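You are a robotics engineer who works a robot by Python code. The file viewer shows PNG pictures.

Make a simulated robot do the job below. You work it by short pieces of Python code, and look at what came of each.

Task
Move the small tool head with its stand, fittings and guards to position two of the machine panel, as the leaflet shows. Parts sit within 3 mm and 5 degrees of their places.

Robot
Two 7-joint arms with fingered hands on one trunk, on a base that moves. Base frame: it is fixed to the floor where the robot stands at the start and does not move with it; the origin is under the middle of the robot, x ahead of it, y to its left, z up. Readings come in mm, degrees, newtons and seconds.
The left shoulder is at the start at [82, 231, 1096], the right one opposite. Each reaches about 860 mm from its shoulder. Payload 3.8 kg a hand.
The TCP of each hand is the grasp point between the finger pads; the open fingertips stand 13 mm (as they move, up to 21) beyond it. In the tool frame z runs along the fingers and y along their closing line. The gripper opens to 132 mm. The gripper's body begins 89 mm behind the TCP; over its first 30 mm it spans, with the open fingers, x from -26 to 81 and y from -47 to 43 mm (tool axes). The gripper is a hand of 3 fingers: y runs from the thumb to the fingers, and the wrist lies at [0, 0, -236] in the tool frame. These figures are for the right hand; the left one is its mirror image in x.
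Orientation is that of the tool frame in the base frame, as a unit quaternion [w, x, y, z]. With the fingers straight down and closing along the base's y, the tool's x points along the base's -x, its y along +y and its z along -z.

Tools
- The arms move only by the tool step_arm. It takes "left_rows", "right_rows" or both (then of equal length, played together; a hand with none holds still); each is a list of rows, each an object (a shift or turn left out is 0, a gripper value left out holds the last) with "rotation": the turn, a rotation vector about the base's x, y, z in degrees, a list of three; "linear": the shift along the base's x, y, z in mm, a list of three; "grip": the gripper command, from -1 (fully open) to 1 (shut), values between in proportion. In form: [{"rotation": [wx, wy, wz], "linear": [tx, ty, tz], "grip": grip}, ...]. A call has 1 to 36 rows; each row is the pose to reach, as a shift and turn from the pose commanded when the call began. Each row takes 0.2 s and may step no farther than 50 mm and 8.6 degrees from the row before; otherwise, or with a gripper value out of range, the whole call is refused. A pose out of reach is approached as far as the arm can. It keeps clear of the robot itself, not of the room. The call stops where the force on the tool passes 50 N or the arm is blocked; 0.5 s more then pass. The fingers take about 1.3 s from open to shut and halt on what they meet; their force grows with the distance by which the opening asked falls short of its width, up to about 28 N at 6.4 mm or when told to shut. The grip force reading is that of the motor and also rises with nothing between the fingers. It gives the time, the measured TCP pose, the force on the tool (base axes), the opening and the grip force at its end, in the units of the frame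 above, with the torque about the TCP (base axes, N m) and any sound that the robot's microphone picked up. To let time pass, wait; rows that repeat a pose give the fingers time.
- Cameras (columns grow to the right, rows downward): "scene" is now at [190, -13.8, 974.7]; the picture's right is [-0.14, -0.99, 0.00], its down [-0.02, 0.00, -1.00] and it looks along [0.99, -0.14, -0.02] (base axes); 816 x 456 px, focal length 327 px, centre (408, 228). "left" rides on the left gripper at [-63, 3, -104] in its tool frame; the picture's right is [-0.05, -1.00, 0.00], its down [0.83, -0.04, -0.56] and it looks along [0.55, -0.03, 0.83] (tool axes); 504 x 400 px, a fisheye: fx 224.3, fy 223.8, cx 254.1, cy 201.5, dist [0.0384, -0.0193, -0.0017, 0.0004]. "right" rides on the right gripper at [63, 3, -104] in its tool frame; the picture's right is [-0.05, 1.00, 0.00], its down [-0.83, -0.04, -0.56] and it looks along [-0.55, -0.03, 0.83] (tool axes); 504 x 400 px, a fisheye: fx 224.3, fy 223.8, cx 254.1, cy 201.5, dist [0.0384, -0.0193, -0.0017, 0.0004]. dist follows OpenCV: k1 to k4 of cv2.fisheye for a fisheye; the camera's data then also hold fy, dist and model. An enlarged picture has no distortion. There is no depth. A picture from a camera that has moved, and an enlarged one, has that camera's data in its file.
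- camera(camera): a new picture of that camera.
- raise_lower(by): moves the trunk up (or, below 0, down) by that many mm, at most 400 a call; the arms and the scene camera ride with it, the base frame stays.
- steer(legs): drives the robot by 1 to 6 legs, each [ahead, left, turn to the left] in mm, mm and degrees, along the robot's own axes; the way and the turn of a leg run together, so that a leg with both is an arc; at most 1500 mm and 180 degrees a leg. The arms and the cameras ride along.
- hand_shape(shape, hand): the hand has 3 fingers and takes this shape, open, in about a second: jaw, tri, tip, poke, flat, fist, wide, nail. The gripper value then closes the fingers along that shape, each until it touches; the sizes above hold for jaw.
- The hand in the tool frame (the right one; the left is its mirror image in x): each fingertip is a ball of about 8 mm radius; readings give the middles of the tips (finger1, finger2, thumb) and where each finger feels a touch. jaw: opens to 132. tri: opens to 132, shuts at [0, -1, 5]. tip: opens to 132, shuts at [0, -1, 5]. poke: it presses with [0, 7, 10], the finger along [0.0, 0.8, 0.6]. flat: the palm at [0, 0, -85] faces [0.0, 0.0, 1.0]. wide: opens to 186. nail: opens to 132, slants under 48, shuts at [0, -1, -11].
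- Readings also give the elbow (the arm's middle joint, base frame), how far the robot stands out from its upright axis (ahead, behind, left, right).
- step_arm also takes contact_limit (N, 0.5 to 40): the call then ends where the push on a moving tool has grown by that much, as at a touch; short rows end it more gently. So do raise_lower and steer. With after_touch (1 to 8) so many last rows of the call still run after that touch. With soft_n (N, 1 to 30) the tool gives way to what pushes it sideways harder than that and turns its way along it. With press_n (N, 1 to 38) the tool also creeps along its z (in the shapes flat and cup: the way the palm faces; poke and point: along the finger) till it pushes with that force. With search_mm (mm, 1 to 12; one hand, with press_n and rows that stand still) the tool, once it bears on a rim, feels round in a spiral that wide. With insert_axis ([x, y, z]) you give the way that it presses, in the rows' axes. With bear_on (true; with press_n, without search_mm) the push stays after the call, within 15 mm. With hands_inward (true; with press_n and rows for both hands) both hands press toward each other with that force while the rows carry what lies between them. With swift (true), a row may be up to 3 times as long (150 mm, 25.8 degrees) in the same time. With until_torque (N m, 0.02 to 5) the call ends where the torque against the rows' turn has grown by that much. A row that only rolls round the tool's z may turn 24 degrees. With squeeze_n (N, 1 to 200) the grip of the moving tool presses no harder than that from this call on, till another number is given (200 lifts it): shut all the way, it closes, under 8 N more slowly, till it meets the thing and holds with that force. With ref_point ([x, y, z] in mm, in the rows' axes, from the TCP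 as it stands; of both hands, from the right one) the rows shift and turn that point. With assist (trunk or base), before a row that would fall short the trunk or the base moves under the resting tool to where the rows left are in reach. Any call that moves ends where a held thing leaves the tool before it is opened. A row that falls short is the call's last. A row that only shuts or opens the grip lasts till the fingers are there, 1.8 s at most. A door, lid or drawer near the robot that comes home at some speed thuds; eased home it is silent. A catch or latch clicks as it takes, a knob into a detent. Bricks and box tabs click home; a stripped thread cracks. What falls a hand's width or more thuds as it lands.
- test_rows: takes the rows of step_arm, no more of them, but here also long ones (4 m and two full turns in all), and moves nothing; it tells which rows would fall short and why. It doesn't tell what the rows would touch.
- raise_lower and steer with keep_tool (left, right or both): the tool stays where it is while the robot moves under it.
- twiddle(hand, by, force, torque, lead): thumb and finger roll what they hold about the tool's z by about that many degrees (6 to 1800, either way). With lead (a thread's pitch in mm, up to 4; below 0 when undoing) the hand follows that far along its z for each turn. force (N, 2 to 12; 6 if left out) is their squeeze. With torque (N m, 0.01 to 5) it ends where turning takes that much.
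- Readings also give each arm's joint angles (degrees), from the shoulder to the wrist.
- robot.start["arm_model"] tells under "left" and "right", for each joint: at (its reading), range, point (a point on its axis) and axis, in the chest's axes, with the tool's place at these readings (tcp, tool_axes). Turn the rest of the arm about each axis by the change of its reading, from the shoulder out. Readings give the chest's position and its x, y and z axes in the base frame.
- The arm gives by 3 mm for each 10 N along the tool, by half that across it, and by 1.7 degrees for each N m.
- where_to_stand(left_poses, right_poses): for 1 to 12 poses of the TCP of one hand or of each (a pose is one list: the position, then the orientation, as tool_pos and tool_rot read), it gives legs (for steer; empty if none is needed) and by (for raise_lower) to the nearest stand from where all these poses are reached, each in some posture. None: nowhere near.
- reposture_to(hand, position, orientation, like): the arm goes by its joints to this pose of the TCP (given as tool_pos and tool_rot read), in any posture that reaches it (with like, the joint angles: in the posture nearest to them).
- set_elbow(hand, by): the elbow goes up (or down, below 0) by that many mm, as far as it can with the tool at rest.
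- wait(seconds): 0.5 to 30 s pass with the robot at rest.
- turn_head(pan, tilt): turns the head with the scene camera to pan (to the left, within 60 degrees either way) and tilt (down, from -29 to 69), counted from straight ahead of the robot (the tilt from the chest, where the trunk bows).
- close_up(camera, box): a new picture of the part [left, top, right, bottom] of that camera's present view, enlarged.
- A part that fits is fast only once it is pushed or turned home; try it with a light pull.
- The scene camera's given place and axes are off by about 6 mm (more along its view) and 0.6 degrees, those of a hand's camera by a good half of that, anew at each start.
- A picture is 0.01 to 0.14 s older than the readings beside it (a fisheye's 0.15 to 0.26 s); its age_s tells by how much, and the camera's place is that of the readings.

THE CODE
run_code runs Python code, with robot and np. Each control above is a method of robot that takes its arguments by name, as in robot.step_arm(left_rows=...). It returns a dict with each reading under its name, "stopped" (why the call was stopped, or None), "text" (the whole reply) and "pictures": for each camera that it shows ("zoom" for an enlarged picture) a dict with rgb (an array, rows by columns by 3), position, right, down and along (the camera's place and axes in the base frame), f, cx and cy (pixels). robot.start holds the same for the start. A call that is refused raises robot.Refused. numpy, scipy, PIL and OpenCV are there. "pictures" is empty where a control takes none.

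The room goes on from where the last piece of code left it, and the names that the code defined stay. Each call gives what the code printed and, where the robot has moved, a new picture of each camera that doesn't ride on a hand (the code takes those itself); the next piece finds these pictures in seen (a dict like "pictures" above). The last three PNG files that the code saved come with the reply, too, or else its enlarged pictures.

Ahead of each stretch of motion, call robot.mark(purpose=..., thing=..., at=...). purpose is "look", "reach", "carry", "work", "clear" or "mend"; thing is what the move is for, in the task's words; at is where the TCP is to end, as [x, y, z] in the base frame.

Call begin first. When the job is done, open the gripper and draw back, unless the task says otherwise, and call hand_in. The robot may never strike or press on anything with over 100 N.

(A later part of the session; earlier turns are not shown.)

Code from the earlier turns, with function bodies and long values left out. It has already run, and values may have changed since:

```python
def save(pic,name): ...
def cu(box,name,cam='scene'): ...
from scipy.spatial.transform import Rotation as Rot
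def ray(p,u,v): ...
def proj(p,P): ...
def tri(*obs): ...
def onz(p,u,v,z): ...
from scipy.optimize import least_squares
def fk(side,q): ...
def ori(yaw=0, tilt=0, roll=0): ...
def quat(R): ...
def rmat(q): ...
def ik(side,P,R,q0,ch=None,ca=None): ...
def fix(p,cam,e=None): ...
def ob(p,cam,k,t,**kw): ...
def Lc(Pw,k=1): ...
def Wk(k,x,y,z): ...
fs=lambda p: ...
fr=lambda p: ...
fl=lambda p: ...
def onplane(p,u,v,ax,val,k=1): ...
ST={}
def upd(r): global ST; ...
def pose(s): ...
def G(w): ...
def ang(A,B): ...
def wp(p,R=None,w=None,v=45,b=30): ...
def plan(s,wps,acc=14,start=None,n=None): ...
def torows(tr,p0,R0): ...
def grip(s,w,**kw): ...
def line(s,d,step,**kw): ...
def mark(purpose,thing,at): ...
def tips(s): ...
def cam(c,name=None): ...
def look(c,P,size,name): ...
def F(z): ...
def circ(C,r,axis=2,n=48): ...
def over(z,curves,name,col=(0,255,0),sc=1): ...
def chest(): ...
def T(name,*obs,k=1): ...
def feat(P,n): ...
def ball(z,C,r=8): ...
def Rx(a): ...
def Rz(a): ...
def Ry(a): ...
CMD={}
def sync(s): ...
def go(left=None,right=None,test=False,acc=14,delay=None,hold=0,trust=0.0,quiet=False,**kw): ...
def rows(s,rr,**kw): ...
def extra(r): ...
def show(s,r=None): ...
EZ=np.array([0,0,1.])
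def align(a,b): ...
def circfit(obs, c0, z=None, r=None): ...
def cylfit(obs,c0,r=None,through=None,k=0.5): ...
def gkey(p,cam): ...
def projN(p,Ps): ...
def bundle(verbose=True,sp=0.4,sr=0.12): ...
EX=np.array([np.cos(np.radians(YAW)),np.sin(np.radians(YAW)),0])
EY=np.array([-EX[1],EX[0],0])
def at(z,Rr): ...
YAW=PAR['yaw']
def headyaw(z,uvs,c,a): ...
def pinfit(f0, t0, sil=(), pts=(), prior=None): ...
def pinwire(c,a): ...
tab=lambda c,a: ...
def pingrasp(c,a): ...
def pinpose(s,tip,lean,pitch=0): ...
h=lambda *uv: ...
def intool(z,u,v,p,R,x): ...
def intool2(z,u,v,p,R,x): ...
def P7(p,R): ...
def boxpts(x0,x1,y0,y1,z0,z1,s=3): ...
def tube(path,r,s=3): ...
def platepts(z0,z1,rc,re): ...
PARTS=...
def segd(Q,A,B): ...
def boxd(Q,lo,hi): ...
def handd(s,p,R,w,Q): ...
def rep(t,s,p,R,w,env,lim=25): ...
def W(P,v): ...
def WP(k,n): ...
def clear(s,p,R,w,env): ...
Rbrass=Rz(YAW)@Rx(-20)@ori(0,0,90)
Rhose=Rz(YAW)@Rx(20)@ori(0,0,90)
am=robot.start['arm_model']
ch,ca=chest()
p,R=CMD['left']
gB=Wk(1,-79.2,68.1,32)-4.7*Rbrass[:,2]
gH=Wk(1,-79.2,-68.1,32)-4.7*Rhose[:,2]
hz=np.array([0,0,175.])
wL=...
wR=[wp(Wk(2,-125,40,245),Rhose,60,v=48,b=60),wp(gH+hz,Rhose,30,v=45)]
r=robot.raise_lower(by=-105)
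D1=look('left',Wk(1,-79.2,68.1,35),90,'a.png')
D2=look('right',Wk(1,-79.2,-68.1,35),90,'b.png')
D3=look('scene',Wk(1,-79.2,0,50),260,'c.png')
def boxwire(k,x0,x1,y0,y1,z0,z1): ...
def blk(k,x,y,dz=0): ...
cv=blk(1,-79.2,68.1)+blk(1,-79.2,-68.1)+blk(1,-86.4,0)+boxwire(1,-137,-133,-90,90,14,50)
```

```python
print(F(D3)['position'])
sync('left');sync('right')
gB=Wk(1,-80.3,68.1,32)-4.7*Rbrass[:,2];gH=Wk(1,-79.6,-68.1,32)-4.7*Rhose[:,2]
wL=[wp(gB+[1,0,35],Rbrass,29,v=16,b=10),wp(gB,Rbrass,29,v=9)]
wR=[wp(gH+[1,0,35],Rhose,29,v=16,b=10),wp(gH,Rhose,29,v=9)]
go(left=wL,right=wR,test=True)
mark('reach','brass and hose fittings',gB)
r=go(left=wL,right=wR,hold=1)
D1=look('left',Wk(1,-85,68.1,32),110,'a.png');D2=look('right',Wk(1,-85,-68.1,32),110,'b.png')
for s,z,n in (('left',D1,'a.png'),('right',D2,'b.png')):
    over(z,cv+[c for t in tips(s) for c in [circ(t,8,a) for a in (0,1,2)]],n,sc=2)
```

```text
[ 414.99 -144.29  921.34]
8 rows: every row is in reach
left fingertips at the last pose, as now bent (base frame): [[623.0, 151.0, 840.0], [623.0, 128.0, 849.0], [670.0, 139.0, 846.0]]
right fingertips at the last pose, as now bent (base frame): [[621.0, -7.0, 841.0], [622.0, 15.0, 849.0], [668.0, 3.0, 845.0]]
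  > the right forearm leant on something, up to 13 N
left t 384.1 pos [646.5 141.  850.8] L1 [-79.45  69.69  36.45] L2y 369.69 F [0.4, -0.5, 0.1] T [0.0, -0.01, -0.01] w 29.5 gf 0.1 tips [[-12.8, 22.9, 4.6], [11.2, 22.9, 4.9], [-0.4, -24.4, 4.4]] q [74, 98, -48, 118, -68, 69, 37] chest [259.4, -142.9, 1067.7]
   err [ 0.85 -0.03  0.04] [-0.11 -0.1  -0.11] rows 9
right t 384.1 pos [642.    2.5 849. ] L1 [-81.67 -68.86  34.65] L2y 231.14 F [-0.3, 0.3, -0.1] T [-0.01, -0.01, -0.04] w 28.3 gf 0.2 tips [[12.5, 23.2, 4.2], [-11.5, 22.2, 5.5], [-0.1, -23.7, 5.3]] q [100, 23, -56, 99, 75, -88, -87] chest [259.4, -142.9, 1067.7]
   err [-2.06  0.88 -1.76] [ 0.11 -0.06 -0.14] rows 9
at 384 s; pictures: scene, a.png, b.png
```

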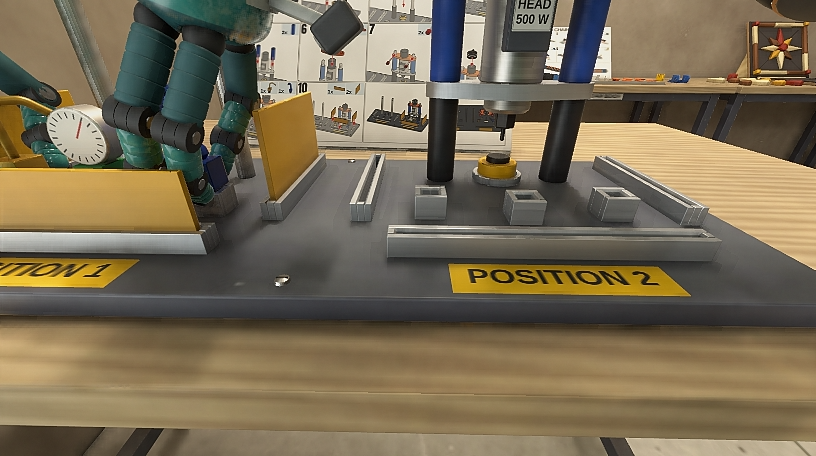

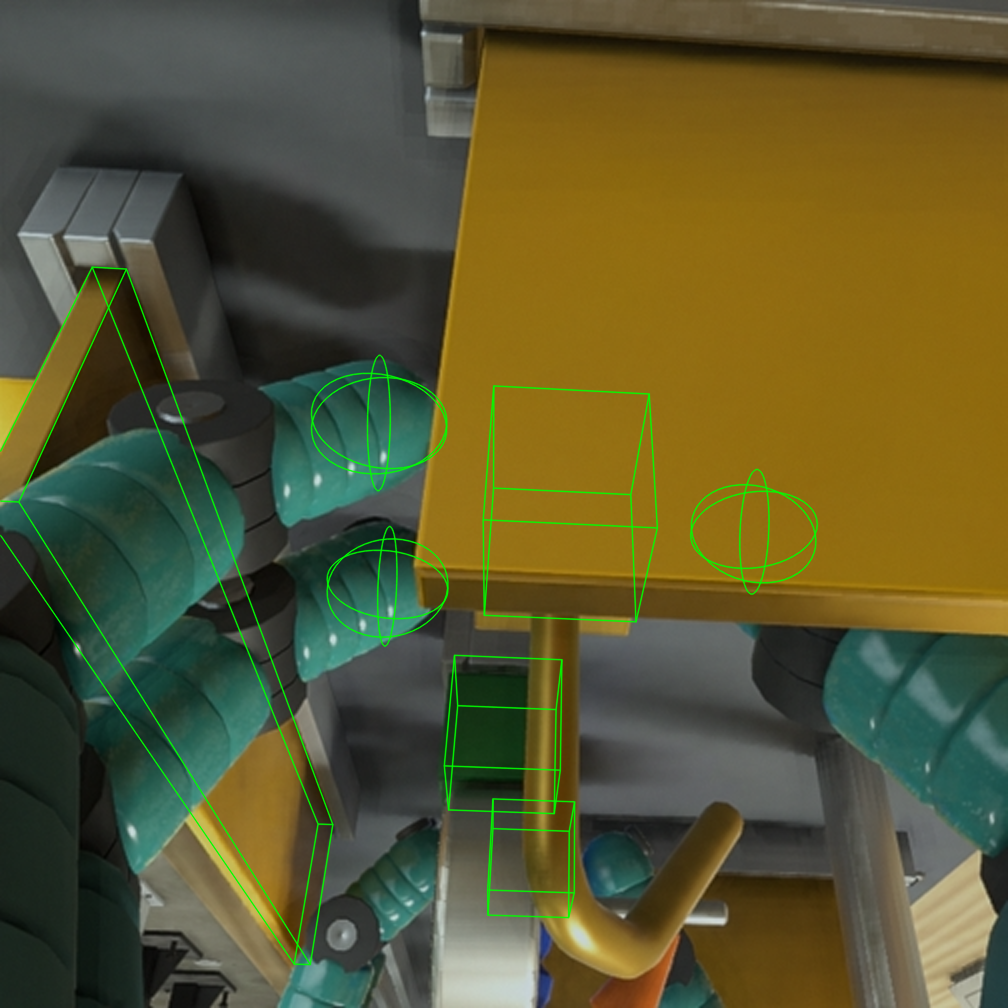

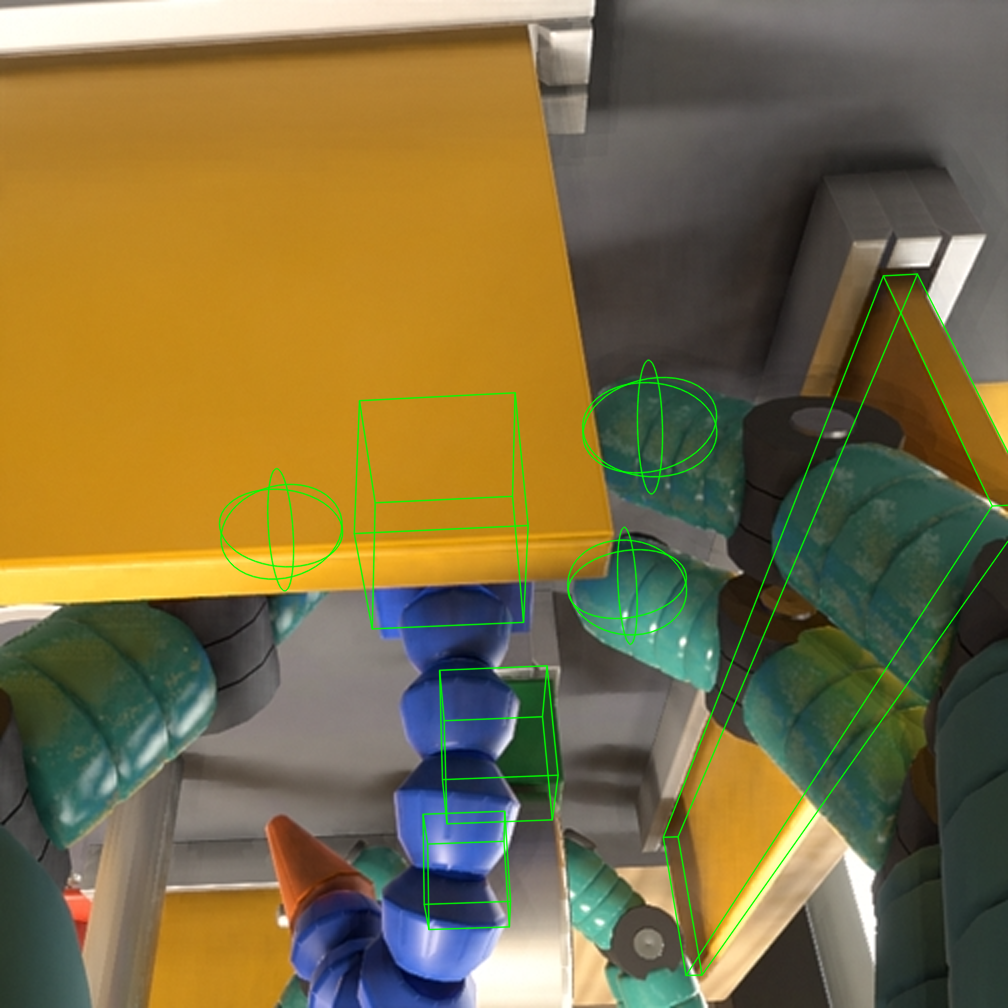

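```python
print(r['text'][:2500])
print({k:v for k,v in ST.items() if 'elbow' in k})
el=np.array(ST['right_elbow']) if 'right_elbow' in ST else None
p,R=pose('right');wr=p-236*R[:,2];print('wrist',wr,Lc(wr,2))
if el is not None:
    print('elbow',Lc(el,2));Q=WP(2,'stand');d=segd(Q,el,wr);i=d.argmin();print(d[i],Lc(Q[i],2))
cam('right','a.png');cam('left','b.png')
```

```text
time: 384.1
left_tool_pos: [646.5, 141.0, 850.8]
left_tool_rot: [-0.124, -0.69, 0.703, -0.123]
left_ft_force: [0.4, -0.5, 0.1]
left_ft_torque: [0.0, -0.01, -0.01]
left_grip_width: 29.5
left_gripper_force: 0.1
left_shape: jaw
left_fingertips: [[-12.8, 22.9, 4.6], [11.2, 22.9, 4.9], [-0.4, -24.4, 4.4]]
left_joint angles: [73.6, 98.5, -48.4, 118.4, -68.0, 69.1, 36.6]
left_elbow: [408.9, 395.4, 1113.6]
right_tool_pos: [642.0, 2.5, 849.0]
right_tool_rot: [0.125, -0.69, 0.703, 0.122]
right_ft_force: [-0.3, 0.3, -0.1]
right_ft_torque: [-0.01, -0.01, -0.04]
right_grip_width: 28.3
right_gripper_force: 0.2
right_shape: jaw
right_fingertips: [[12.5, 23.2, 4.2], [-11.5, 22.2, 5.5], [-0.1, -23.7, 5.3]]
right_joint angles: [99.8, 22.8, -56.2, 98.6, 74.6, -87.7, -87.4]
right_elbow: [622.9, -362.9, 985.3]
left joints allow a turn about the tool's z of: [210.0, -130.0]
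right joints allow a turn about the tool's z of: [270.0, -80.0]
the right forearm leant on something, up to 13 N
trunk travel left (down, up): [-371.0, 110.0]
robot x, y, heading: [216.5, -146.5, -0.2]
stands out: [494.0, 280.0, 614.0, 309.0]
chest position: [259.4, -142.9, 1067.7]
chest axes: [[0.8886, 0.0021, -0.4586], [-0.0025, 1.0, -0.0002], [0.4586, 0.0013, 0.8887]]
head pan, tilt: [-0.1, 28.0]
{'left_elbow': [408.9, 395.4, 1113.6], 'right_elbow': [622.9, -362.9, 985.3]}
wrist [ 640.26  -78.63 1070.61] [-82.09 149.99 256.27]
elbow [ -94.77 -134.53  170.95]
52.55366624080513 [-38.47 -50.78 194.78]
at 384 s; pictures: a.png, b.png
```

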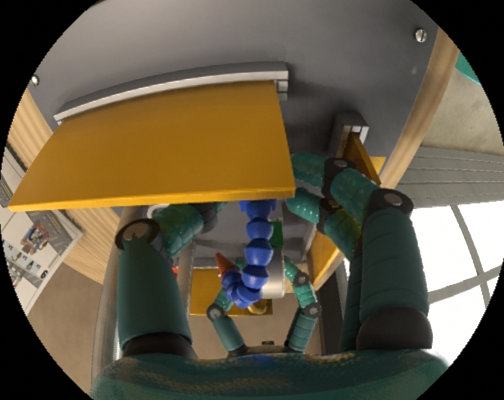

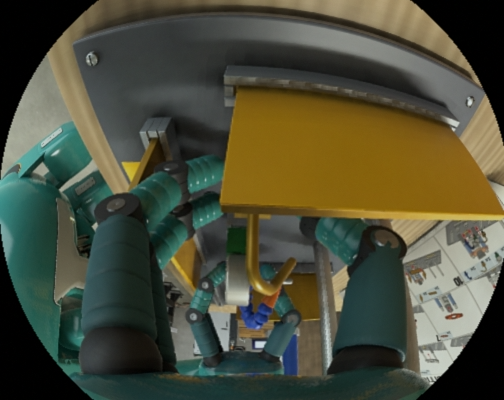

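```python
def fkpts(s,q,ch,ca):
    m=am[s];Rm=np.eye(3);t=np.zeros(3);P=[]
    for i in range(7):
        pt=np.array(m['point'][i],float);ax=np.array(m['axis'][i],float);P.append(Rm@pt+t)
        Ri=Rot.from_rotvec(np.radians(q[i]-m['at'][i])*ax/np.linalg.norm(ax)).as_matrix()
        t=t+Rm@(pt-Ri@pt);Rm=Rm@Ri
    P.append(Rm@np.array(m['tcp'],float)+t)
    return ch+np.array(P)@ca.T
ch1,ca1=chest();q1=np.array(ST['right_joint angles'])
P=fkpts('right',q1,ch1,ca1);print(np.round(P))
ch0=np.array([204.9,-144.7,1181.3]);ca0=ca
def armclear(s,q,ch,ca):
    P=fkpts(s,q,ch,ca);o={}
    for n,Q in (('stand',WP(2,'stand')),('cols',WP(1,'cols'))):
        d=np.minimum(segd(Q,P[3],P[5]),segd(Q,P[1],P[3]));o[n]=(round(d.min()),np.round(Lc(Q[d.argmin()],2)).tolist())
    return np.round(P[3]),o
p,R=pose('right');q=q1
from scipy.spatial.transform import Slerp
sl=Slerp([0,1],Rot.from_matrix([ca1,ca0]))
for f in (0,.2,.4,.6,.8,1):
    c_=ch1+(ch0-ch1)*f;a_=sl(f).as_matrix();q,e=ik('right',p,R,q,c_,a_);print(f,np.round(q),round(e,1),armclear('right',q,c_,a_))
print('hover earlier',armclear('right',[100,24,-67,85,94,-76,-98],ch0,ca0),armclear('right',[107,23,-51,98,81,-93,-86],ch1,ca1))
```

```text
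[[ 278. -317. 1059.]
 [ 306. -379. 1070.]
 [ 399. -383. 1042.]
 [ 619. -364.  987.]
 [ 645. -270. 1009.]
 [ 640.  -77. 1071.]
 [ 640.  -58. 1019.]
 [ 641.    4.  849.]]
0 [114.  30. -75.  99.  88. -70. -85.] 0.0 (array([ 631., -377., 1070.]), {'stand': (57, [-28.0, -0.0, 243.0]), 'cols': (125, [-4.0, 238.0, 207.0])})
0.2 [109.  28. -76.  96.  86. -68. -87.] 0.0 (array([ 619., -375., 1084.]), {'stand': (65, [-28.0, 3.0, 243.0]), 'cols': (126, [-4.0, 238.0, 207.0])})
0.4 [103.  26. -77.  93.  85. -66. -90.] 0.0 (array([ 606., -375., 1093.]), {'stand': (72, [-28.0, 3.0, 243.0]), 'cols': (127, [-4.0, 238.0, 207.0])})
0.6 [ 97.  24. -78.  90.  84. -64. -93.] 0.0 (array([ 593., -375., 1102.]), {'stand': (78, [-27.0, 6.0, 243.0]), 'cols': (129, [-4.0, 238.0, 207.0])})
0.8 [ 91.  21. -78.  86.  83. -63. -96.] 0.0 (array([ 578., -370., 1109.]), {'stand': (88, [-27.0, 6.0, 243.0]), 'cols': (129, [-4.0, 238.0, 207.0])})
1 [  85.   18.  -79.   81.   82.  -62. -100.] 0.0 (array([ 562., -364., 1116.]), {'stand': (94, [-27.0, 9.0, 243.0]), 'cols': (128, [-4.0, 238.0, 207.0])})
hover earlier (array([ 572., -370., 1218.]), {'stand': (197, [-28.0, -0.0, 243.0]), 'cols': (260, [-4.0, 238.0, 207.0])}) (array([ 627., -353., 1031.]), {'stand': (65, [-28.0, -3.0, 243.0]), 'cols': (172, [-6.0, 240.0, 207.0])})
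at 384 s; pictures: none, as the robot has not moved
```

```python
def fkR(s,q,ca):
    m=am[s];Rm=np.eye(3)
    for i in range(7):
        ax=np.array(m['axis'][i],float);Rm=Rm@Rot.from_rotvec(np.radians(q[i]-m['at'][i])*ax/np.linalg.norm(ax)).as_matrix()
    return ca@Rm
def ik3(s,p,R,q0,q3,ch,ca,ref):
    # ref: (q,ch,ca,p,R) of a known pose, to take out the model's offset
    dp=ref[3]-fkpts(s,ref[0],ref[1],ref[2])[-1];A=fkR(s,ref[0],ref[2]).T@ref[4]
    def f(x):
        q=np.r_[x[:2],q3,x[2:]];return np.r_[fkpts(s,q,ch,ca)[-1]+dp-p,200*Rot.from_matrix(fkR(s,q,ca)@A@R.T).as_rotvec()]
    x=least_squares(f,np.r_[q0[:2],q0[3:]]).x;return np.r_[x[:2],q3,x[2:]],np.linalg.norm(f(x))
ref=(q1,ch1,ca1,p,R)
for q3e in (-56,-65,-75):
    print('end q3',q3e);q=q1
    for f in (0,.1,.2,.4,.6,.8,1):
        c_=ch1+(ch0-ch1)*f;a_=sl(f).as_matrix();q,e=ik3('right',p,R,q,q1[2]+(q3e-q1[2])*f,c_,a_,ref);print(' ',f,np.round(q),round(e,1),armclear('right',q,c_,a_))
```

```text
end q3 -56
  0 [100.  23. -56.  99.  75. -88. -87.] 0.0 (array([ 619., -364.,  987.]), {'stand': (56, [-38.0, -51.0, 195.0]), 'cols': (127, [-4.0, 238.0, 207.0])})
  0.1 [ 97.  22. -56.  97.  73. -87. -89.] 0.0 (array([ 611., -364.,  990.]), {'stand': (62, [-38.0, -51.0, 195.0]), 'cols': (127, [-4.0, 238.0, 207.0])})
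  0.2 [ 93.  21. -56.  96.  72. -87. -91.] 0.0 (array([ 602., -364.,  994.]), {'stand': (65, [-39.0, 53.0, 196.0]), 'cols': (127, [-4.0, 238.0, 207.0])})
  0.4 [ 87.  18. -56.  93.  69. -86. -94.] 0.0 (array([ 584., -363., 1001.]), {'stand': (72, [-39.0, 56.0, 196.0]), 'cols': (127, [-4.0, 238.0, 207.0])})
  0.6 [ 81.  16. -56.  89.  66. -84. -98.] 0.0 (array([ 566., -361., 1010.]), {'stand': (78, [-39.0, 56.0, 196.0]), 'cols': (127, [-4.0, 238.0, 207.0])})
  0.8 [  75.   13.  -56.   85.   64.  -83. -102.] 0.0 (array([ 547., -357., 1021.]), {'stand': (85, [-39.0, 56.0, 196.0]), 'cols': (127, [-4.0, 238.0, 207.0])})
  1 [  69.   11.  -56.   80.   62.  -81. -106.] 0.0 (array([ 529., -352., 1033.]), {'stand': (91, [-39.0, 59.0, 195.0]), 'cols': (127, [-4.0, 238.0, 207.0])})
end q3 -65
  0 [100.  23. -56.  99.  75. -88. -87.] 0.0 (array([ 619., -364.,  987.]), {'stand': (56, [-38.0, -51.0, 195.0]), 'cols': (127, [-4.0, 238.0, 207.0])})
  0.1 [ 97.  22. -57.  97.  74. -86. -89.] 0.0 (array([ 612., -365.,  994.]), {'stand': (61, [-38.0, -54.0, 196.0]), 'cols': (127, [-4.0, 238.0, 207.0])})
  0.2 [ 95.  22. -58.  96.  73. -85. -90.] 0.0 (array([ 605., -366., 1002.]), {'stand': (66, [-39.0, 53.0, 196.0]), 'cols': (127, [-4.0, 238.0, 207.0])})
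  0.4 [ 90.  20. -60.  93.  72. -82. -93.] 0.0 (array([ 590., -367., 1017.]), {'stand': (73, [-39.0, 56.0, 196.0]), 'cols': (127, [-4.0, 238.0, 207.0])})
  0.6 [ 85.  18. -61.  89.  71. -79. -96.] 0.0 (array([ 575., -367., 1033.]), {'stand': (80, [-39.0, 56.0, 196.0]), 'cols': (127, [-4.0, 238.0, 207.0])})
  0.8 [ 80.  16. -63.  85.  70. -77. -99.] 0.0 (array([ 561., -365., 1049.]), {'stand': (86, [-39.0, 56.0, 196.0]), 'cols': (127, [-4.0, 238.0, 207.0])})
  1 [  76.   14.  -65.   81.   70.  -74. -103.] 0.0 (array([ 545., -361., 1066.]), {'stand': (92, [-39.0, 56.0, 196.0]), 'cols': (127, [-4.0, 238.0, 207.0])})
end q3 -75
  0 [100.  23. -56.  99.  75. -88. -87.] 0.0 (array([ 619., -364.,  987.]), {'stand': (56, [-38.0, -51.0, 195.0]), 'cols': (127, [-4.0, 238.0, 207.0])})
  0.1 [ 98.  23. -58.  97.  75. -85. -88.] 0.0 (array([ 613., -366.,  999.]), {'stand': (60, [-38.0, -54.0, 196.0]), 'cols': (127, [-4.0, 238.0, 207.0])})
  0.2 [ 96.  23. -60.  96.  75. -83. -90.] 0.0 (array([ 607., -368., 1011.]), {'stand': (66, [-38.0, -54.0, 196.0]), 'cols': (127, [-4.0, 238.0, 207.0])})
  0.4 [ 93.  22. -64.  93.  75. -78. -92.] 0.0 (array([ 596., -371., 1035.]), {'stand': (74, [-28.0, 3.0, 240.0]), 'cols': (127, [-4.0, 238.0, 207.0])})
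  0.6 [ 89.  21. -67.  89.  76. -74. -94.] 0.0 (array([ 584., -371., 1058.]), {'stand': (80, [-27.0, 6.0, 243.0]), 'cols': (127, [-4.0, 238.0, 207.0])})
  0.8 [ 86.  19. -71.  85.  77. -69. -97.] 0.0 (array([ 572., -368., 1082.]), {'stand': (87, [-27.0, 6.0, 243.0]), 'cols': (127, [-4.0, 238.0, 207.0])})
  1 [  83.   17.  -75.   81.   78.  -65. -100.] 0.0 (array([ 559., -363., 1104.]), {'stand': (95, [-27.0, 9.0, 243.0]), 'cols': (127, [-4.0, 238.0, 207.0])})
at 384 s; pictures: none, as the robot has not moved
```

```python
mark('mend','right forearm clear of the stand',gH)
r=robot.raise_lower(by=100,keep_tool='both',contact_limit=8);upd(r);print(r['stopped']);print([l for l in r['text'].split('\n') if 'lean' in l or 'elbow' in l or 'sound' in l or 'touch' in l])
show('left');show('right');print(chest())
print(armclear('right',ST['right_joint angles'],*chest()))
E1_=look('scene',Wk(2,-10,0,205),170,'a.png')
cv2_=pinwire(Wk(2,-38.5,55,187.9),EX)+pinwire(Wk(2,-38.5,-55,187.9),EX)+[circ(Wk(2,0,0,z),28) for z in (204.3,230)]
over(E1_,cv2_,'a.png',sc=2)
```

```text
None
['left_elbow: [406.8, 379.1, 1150.4]', 'right_elbow: [556.5, -368.0, 1065.5]', 'the right forearm leant on something, up to 6 N']
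left t 390.8 pos [646.1 140.9 848.3] L1 [-79.85  69.59  33.95] L2y 369.59 F [0.2, -0.6, -0.3] T [0.02, 0.0, 0.0] w 29.5 gf 0.0 tips [[-12.8, 22.9, 4.6], [11.2, 22.9, 4.9], [-0.4, -24.4, 4.4]] q [59, 78, -61, 104, -79, 64, 31] chest [211.5, -143.6, 1174.5]
right t 390.8 pos [643.7   2.6 848.7] L1 [-79.98 -68.74  34.35] L2y 231.26 F [-0.2, 0.4, 0.6] T [0.0, 0.01, -0.03] w 28.3 gf 0.1 tips [[12.5, 23.2, 4.2], [-11.5, 22.2, 5.5], [-0.1, -23.7, 5.3]] q [79, 16, -66, 83, 72, -73, -100] chest [211.5, -143.6, 1174.5]
(array([ 211.5, -143.6, 1174.5]), array([[ 0.98, -0.  ,  0.18],
       [ 0.  ,  1.  ,  0.  ],
       [-0.18,  0.  ,  0.98]]))
(array([ 557., -365., 1068.]), {'stand': (90, [-39.0, 56.0, 196.0]), 'cols': (127, [-4.0, 238.0, 207.0])})
at 391 s; pictures: scene, a.png
```

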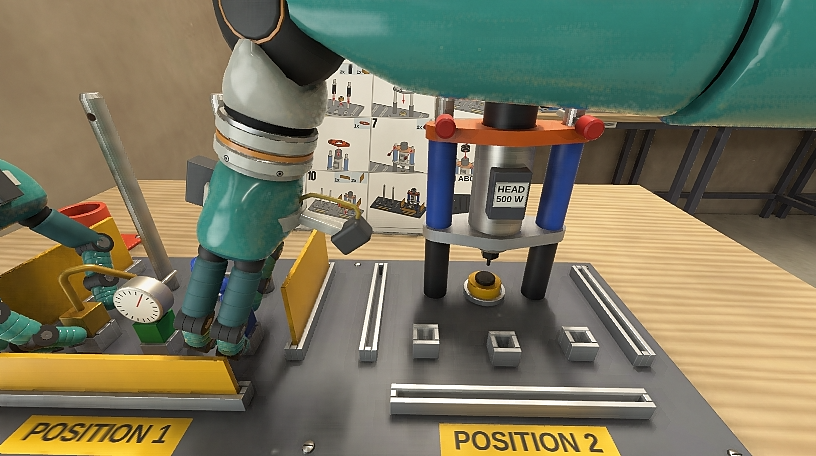

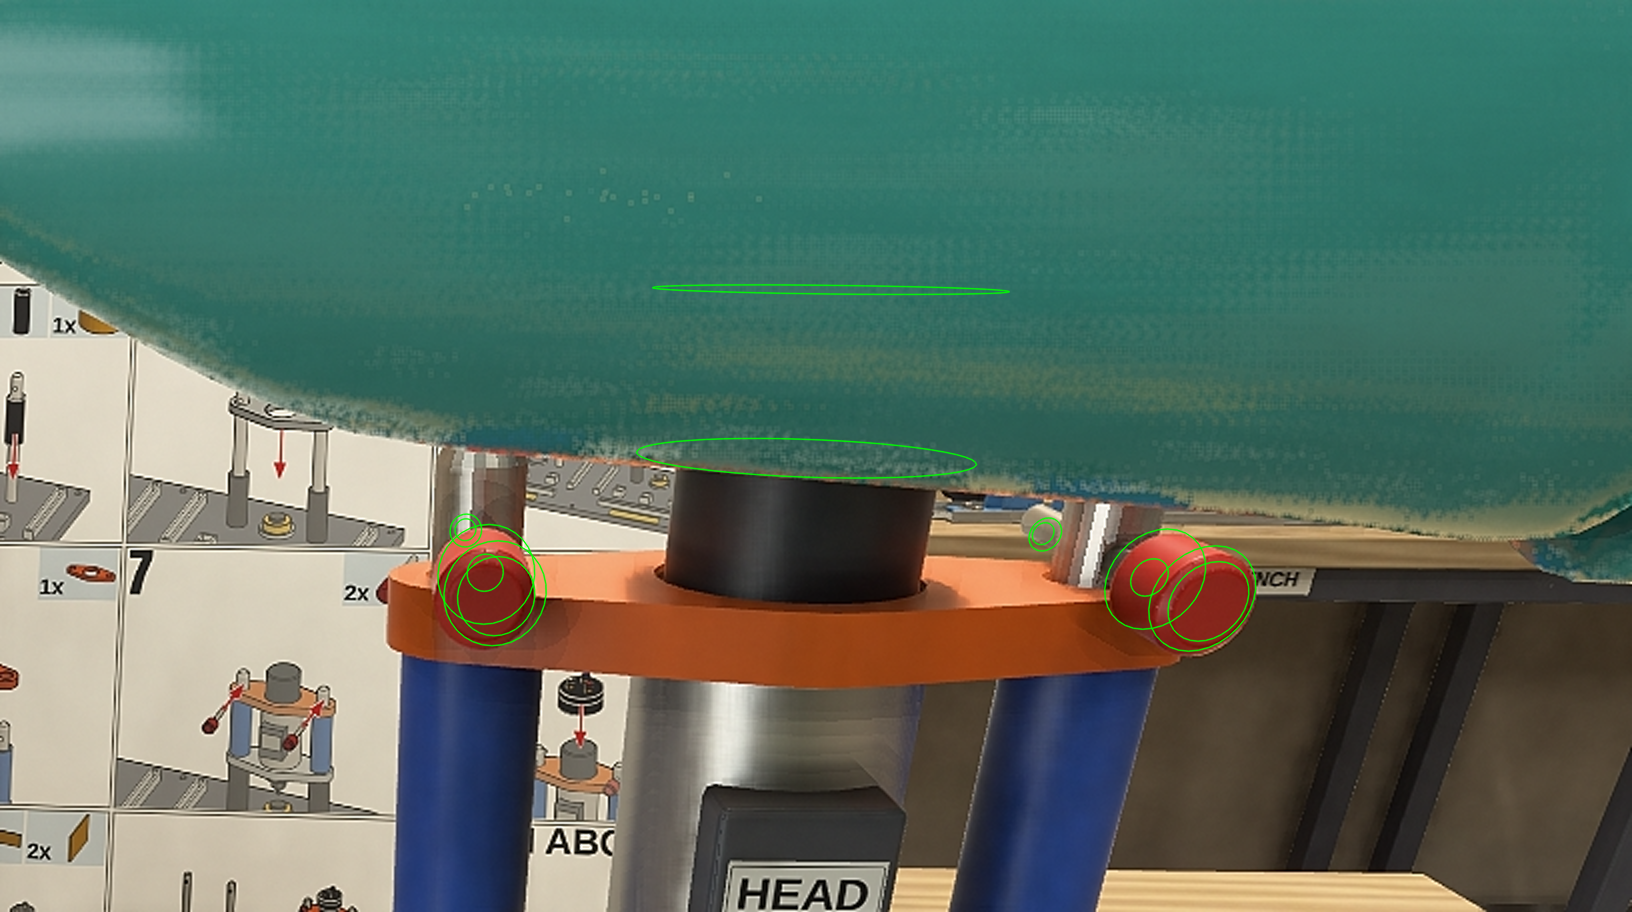

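```python
sync('left');sync('right')
mark('reach','brass and hose fittings',gB)
dL=np.array([-0.3,0,1.2]);dR_=np.array([0.2,-0.8,1.0])
r=robot.step_arm(left_rows=[{'linear':dL.tolist(),'grip':1}]*5,right_rows=[{'linear':dR_.tolist(),'grip':1}]*5,squeeze_n=20);upd(r)
CMD['left']=(CMD['left'][0]+dL,CMD['left'][1]);CMD['right']=(CMD['right'][0]+dR_,CMD['right'][1])
print([l for l in r['text'].split('\n') if 'lean' in l or 'sound' in l or 'touch' in l]);show('left');show('right')
D1=look('left',Wk(1,-80,60,50),110,'a.png');D2=look('right',Wk(1,-80,-60,50),110,'b.png');D3=look('scene',Wk(1,-79.2,0,40),240,'c.png')
```

```text
['left_touch: [[-9.4, 11.0, 6.0], [11.5, 10.3, 4.8], [-0.1, -8.9, 4.3]]', 'right_touch: [[10.1, 11.2, 5.2], [-11.4, 11.0, 5.0], [-0.7, -9.2, 4.6]]']
left t 392.4 pos [646.6 141.2 850.3] L1 [-79.35  69.89  35.95] L2y 369.89 F [-0.1, 0.7, 0.2] T [0.02, 0.01, -0.02] w 15.0 gf 13.2 tips [[-11.7, 16.4, 5.1], [12.8, 14.3, 5.1], [0.6, -15.8, 4.2]] q [59, 79, -61, 104, -79, 64, 31] chest [211.7, -143.6, 1174.5]
right t 392.4 pos [643.2   0.8 849.6] L1 [-80.45 -70.54  35.25] L2y 229.46 F [0.3, 0.7, 0.4] T [-0.01, -0.01, 0.0] w 15.0 gf 20.4 tips [[12.1, 15.5, 4.6], [-11.9, 16.0, 4.7], [0.9, -15.0, 4.1]] q [79, 16, -66, 83, 72, -73, -100] chest [211.7, -143.6, 1174.5]
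at 392 s; pictures: scene, a.png, b.png, c.png
```

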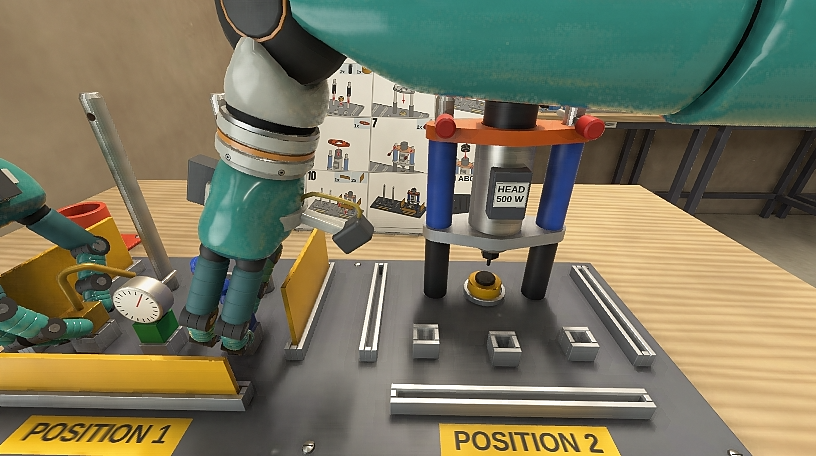

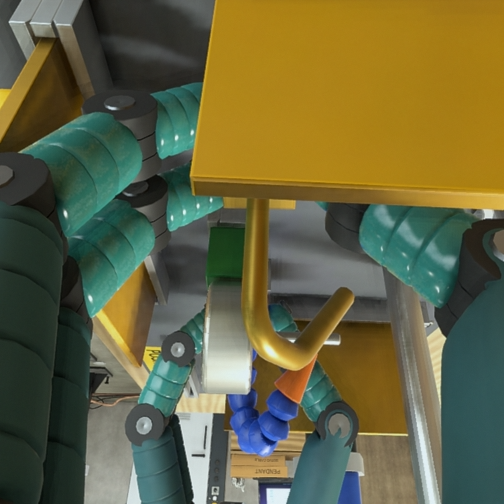

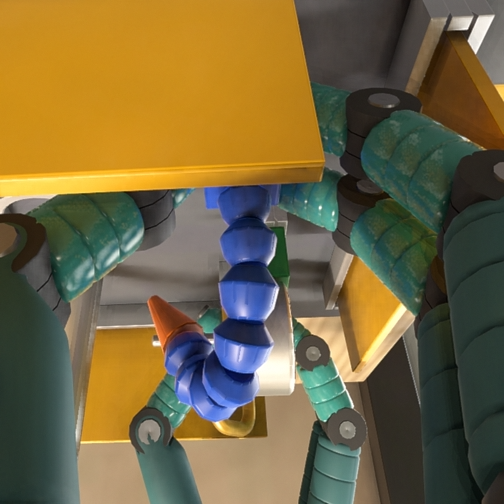

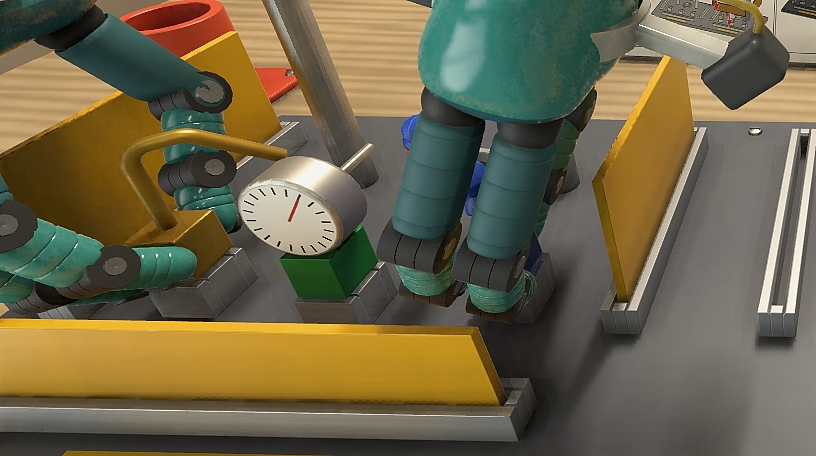

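```python
pL,RL_=CMD['left'];pR,RR_=CMD['right']
GRIP={s:pose(s) for s in ('left','right')}
SH=Wk(2,0,0,0)-Wk(1,0,0,0)
def path(p0,R,side):
    return [wp(p0+18*EZ,R,None,v=8,b=6),wp(p0+92*EZ-6*EX,R,None,v=30,b=25),wp(p0+96*EZ-48*EX-60*EY,R,None,v=40,b=35),
            wp(p0+SH+96*EZ-48*EX+30*EY,R,None,v=45,b=30),wp(p0+SH+50*EZ-10*EX,R,None,v=25,b=14),wp(p0+SH+24*EZ,R,None,v=8)]
wL=path(pL,RL_,1);wR=path(pR,RR_,-1)
print(wL[0])
def wpp(w): return w['p'] if isinstance(w,dict) else w[0]
def sweep(s,ws,p0,R,w,env,part=None):
    P=[p0]+[wpp(x) for x in ws];best={}
    for A,B in zip(P[:-1],P[1:]):
        for f in np.linspace(0,1,12):
            p=A+(B-A)*f
            for k,v in clear(s,p,R,w,env).items():
                if k not in best or v[0]<best[k][0]: best[k]=(*v,np.round(Lc(p,2)).tolist())
            if part is not None:
                Q=part+(p-p0)
                for kk,n in env:
                    if n=='fixed': continue
                    d=cKDTree(WP(kk,n)).query(Q)[0].min();k=f'part-{n}{kk}'
                    if k not in best or d<best[k][0]: best[k]=(round(d,1),np.round(Lc(p,2)).tolist())
    print(s,{k:v for k,v in best.items() if v[0]<30})
from scipy.spatial import cKDTree
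env=[(1,n) for n in ('dial','gL','gR','gF','cols')]+[(2,'stand')]
pegB=boxpts(-85.2,-73.2,62.1,74.1,2,18);pegH=boxpts(-85.2,-73.2,-74.1,-62.1,2,18)
toW=lambda Q,k=1: Wk(k,0,0,0)+Q@np.array([EX,EY,EZ])
sweep('left',wL,pL,RL_,16,env,toW(np.vstack([PARTS['brass'],pegB])));sweep('right',wR,pR,RR_,16,env,toW(np.vstack([PARTS['hose'],pegH])))
go(left=wL,right=wR,test=True)
q=np.array(ST['left_joint angles']);refL=(q,*chest(),*pose('left'))
for q3 in (-61,-75,-90):
    for dz in (0,24,96):
        qq,e=ik3('left',pL+SH+dz*EZ,RL_,q,q3,*chest(),refL);print(q3,dz,np.round(qq),round(e,1),armclear('left',qq,*chest()))
```

```text
{'p': array([645.8, 140.9, 867.5]), 'R': array([[-0.02, -1.  , -0.01],
       [-0.94,  0.02, -0.34],
       [ 0.34,  0.  , -0.94]]), 'w': None, 'v': 8, 'b': 6}
left {'dial1': (29.6, 'f-tip', [-81.0, 370.0, 60.0]), 'gL1': (18.0, 'thk2', [-80.0, 370.0, 35.0]), 'gF1': (5.1, 'f+k1', [-80.0, 370.0, 35.0]), 'cols1': (21.8, 'thk2', [-80.0, 370.0, 35.0]), 'stand2': (13.8, 'body', [-90.0, 70.0, 85.0]), 'part-dial1': (np.float64(24.0), [-80.0, 370.0, 37.0]), 'part-stand2': (np.float64(20.7), [-83.0, 70.0, 66.0])}
right {'dial1': (29.2, 'f-tip', [-80.0, 230.0, 60.0]), 'gR1': (18.0, 'thk2', [-80.0, 230.0, 35.0]), 'gF1': (5.4, 'f+k1', [-80.0, 230.0, 35.0]), 'cols1': (21.6, 'thk2', [-80.0, 230.0, 35.0]), 'stand2': (11.7, 'body', [-93.0, -67.0, 90.0]), 'part-dial1': (np.float64(19.0), [-80.0, 230.0, 40.0]), 'part-gR1': (np.float64(26.5), [-109.0, 198.0, 130.0]), 'part-stand2': (np.float64(12.5), [-84.0, -70.0, 71.0])}
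19 rows: every row is in reach
left fingertips at the last pose, as now bent (base frame): [[625.0, -149.0, 865.0], [626.0, -172.0, 874.0], [656.0, -161.0, 871.0]]
right fingertips at the last pose, as now bent (base frame): [[623.0, -308.0, 866.0], [623.0, -285.0, 874.0], [654.0, -298.0, 871.0]]
-61 0 [  69.   36.  -61.  101. -106.   76.   72.] 0.0 (array([ 532.,  201., 1057.]), {'stand': (119, [-39.0, 61.0, 193.0]), 'cols': (113, [-8.0, 243.0, 207.0])})
-61 24 [  72.   37.  -61.  103. -103.   76.   74.] 0.0 (array([ 539.,  203., 1075.]), {'stand': (133, [-39.0, 61.0, 193.0]), 'cols': (123, [-8.0, 243.0, 207.0])})
-61 96 [ 82.  41. -61. 105. -94.  78.  77.] 0.0 (array([ 553.,  206., 1132.]), {'stand': (181, [-13.0, 25.0, 243.0]), 'cols': (169, [-8.0, 243.0, 207.0])})
-75 0 [ 80.  40. -75. 101. -98.  64.  75.] 0.0 (array([ 550.,  204., 1113.]), {'stand': (119, [-39.0, 61.0, 193.0]), 'cols': (115, [-8.0, 243.0, 207.0])})
-75 24 [ 83.  42. -75. 103. -96.  65.  76.] 0.0 (array([ 553.,  206., 1131.]), {'stand': (133, [-39.0, 61.0, 193.0]), 'cols': (128, [-8.0, 243.0, 207.0])})
-75 96 [ 92.  45. -75. 105. -86.  66.  77.] 0.0 (array([ 557.,  209., 1189.]), {'stand': (181, [-13.0, 25.0, 243.0]), 'cols': (179, [-8.0, 243.0, 207.0])})
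-90 0 [ 91.  42. -90. 102. -90.  52.  76.] 0.0 (array([ 562.,  194., 1169.]), {'stand': (119, [-39.0, 61.0, 193.0]), 'cols': (119, [-6.0, 240.0, 207.0])})
-90 24 [ 94.  43. -90. 103. -88.  52.  76.] 0.0 (array([ 562.,  196., 1189.]), {'stand': (133, [-39.0, 61.0, 193.0]), 'cols': (133, [-6.0, 240.0, 207.0])})
-90 96 [104.  47. -90. 105. -78.  55.  75.] 0.0 (array([ 556.,  199., 1245.]), {'stand': (181, [-13.0, 25.0, 243.0]), 'cols': (186, [-6.0, 240.0, 207.0])})
at 392 s; pictures: scene
```

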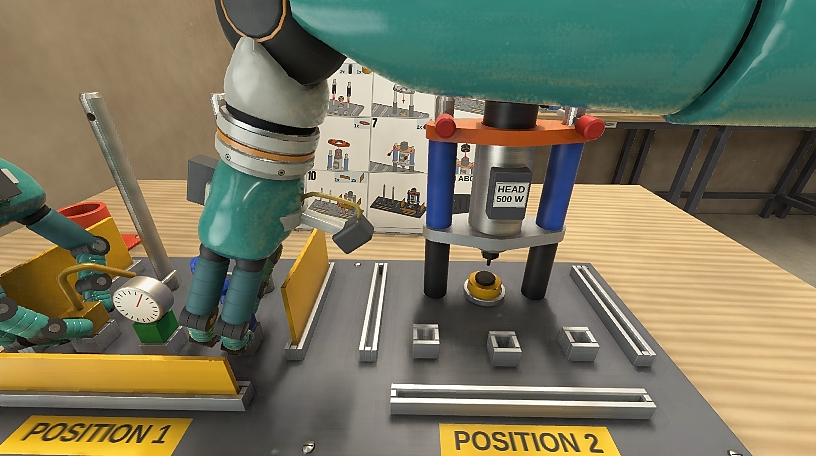

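```python
def path(p0,R,side):
    return [wp(p0+18*EZ,R,None,v=8,b=6),wp(p0+92*EZ-6*EX,R,None,v=30,b=25),wp(p0+96*EZ-48*EX-60*EY,R,None,v=40,b=35),
            wp(p0+SH+94*EZ-50*EX+30*EY,R,None,v=45,b=30),wp(p0+SH+46*EZ-18*EX,R,None,v=25,b=14),wp(p0+SH+25*EZ,R,None,v=8)]
wL=path(pL,RL_,1);wR=path(pR,RR_,-1)
mark('carry','brass and hose fittings',pL+SH)
r=go(left=wL,right=wR,hold=2)
D1=look('left',Wk(2,-79.2,68.1,32),80,'a.png');D2=look('right',Wk(2,-79.2,-68.1,32),80,'b.png');D3=look('scene',Wk(2,-79.2,0,40),200,'c.png')
```

```text
> left_touch: [[-8.4, 10.7, 5.6], [11.2, 9.8, 5.2], [-0.5, -9.9, 4.3]]
  > right_touch: [[10.2, 11.1, 5.9], [-10.4, 10.1, 4.9], [-0.3, -9.1, 4.3]]
left t 396.8 pos [ 640.7 -159.6  874.8] L1 [ -80.31 -230.96   60.45] L2y 69.04 F [-0.5, -0.1, -0.3] T [0.02, 0.0, 0.03] w 14.7 gf 20.1 tips [[-11.7, 16.4, 5.1], [12.8, 14.3, 5.1], [0.6, -15.8, 4.2]] q [78, 40, -70, 102, -98, 69, 75] chest [209.5, -143.9, 1175.9]
   err [-0.18 -0.54  0.3 ] [0.09 0.09 0.07] rows 21
right t 396.8 pos [ 638.9 -299.7  876.8] L1 [ -79.81 -371.07   62.45] L2y -71.07 F [0.2, -0.1, 0.5] T [0.02, 0.0, 0.0] w 15.1 gf 19.8 tips [[12.1, 15.5, 4.6], [-11.9, 16.0, 4.7], [0.9, -15.0, 4.1]] q [58, 62, -51, 112, 85, -75, -121] chest [209.5, -143.9, 1175.9]
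   err [-0.08 -1.54  2.1 ] [-0.32 -0.16 -0.03] rows 21
at 397 s; pictures: scene, a.png, b.png, c.png
```

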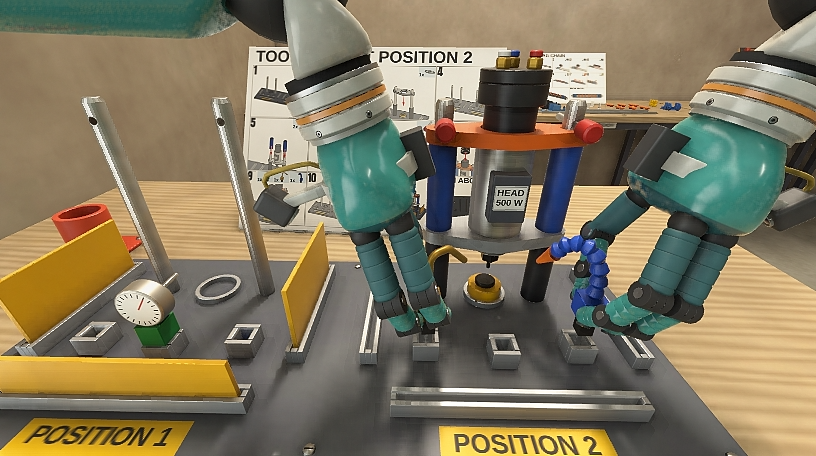

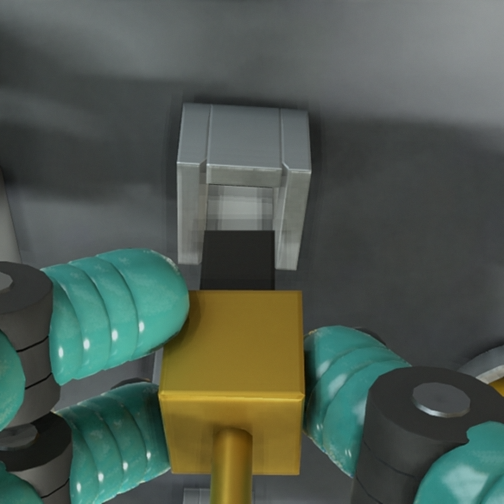

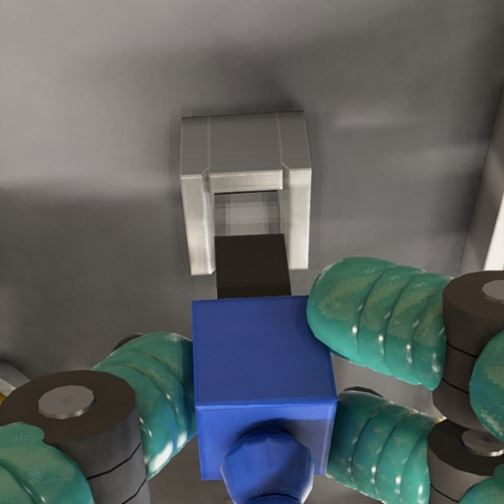

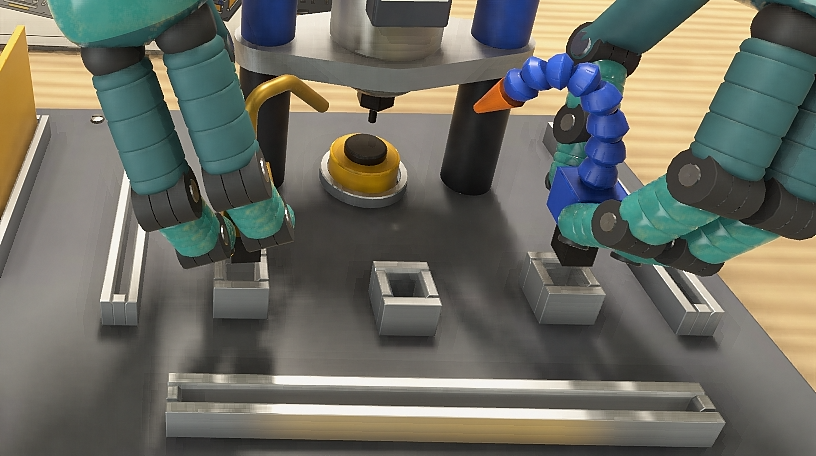

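```python
D4=look('scene',Wk(2,-79.2,68.1,30),55,'a.png');D5=look('scene',Wk(2,-79.2,-68.1,32),60,'b.png');D6=look('scene',Wk(2,0,0,220),110,'c.png')
over(D6,cv2_+[circ(Wk(2,x,y,242.8),4.5) for x,y in ((14,0),(-6.4,12.3),(-6.5,-12))],'c.png',sc=2)
```

```text
at 397 s; pictures: a.png, b.png, c.png
```

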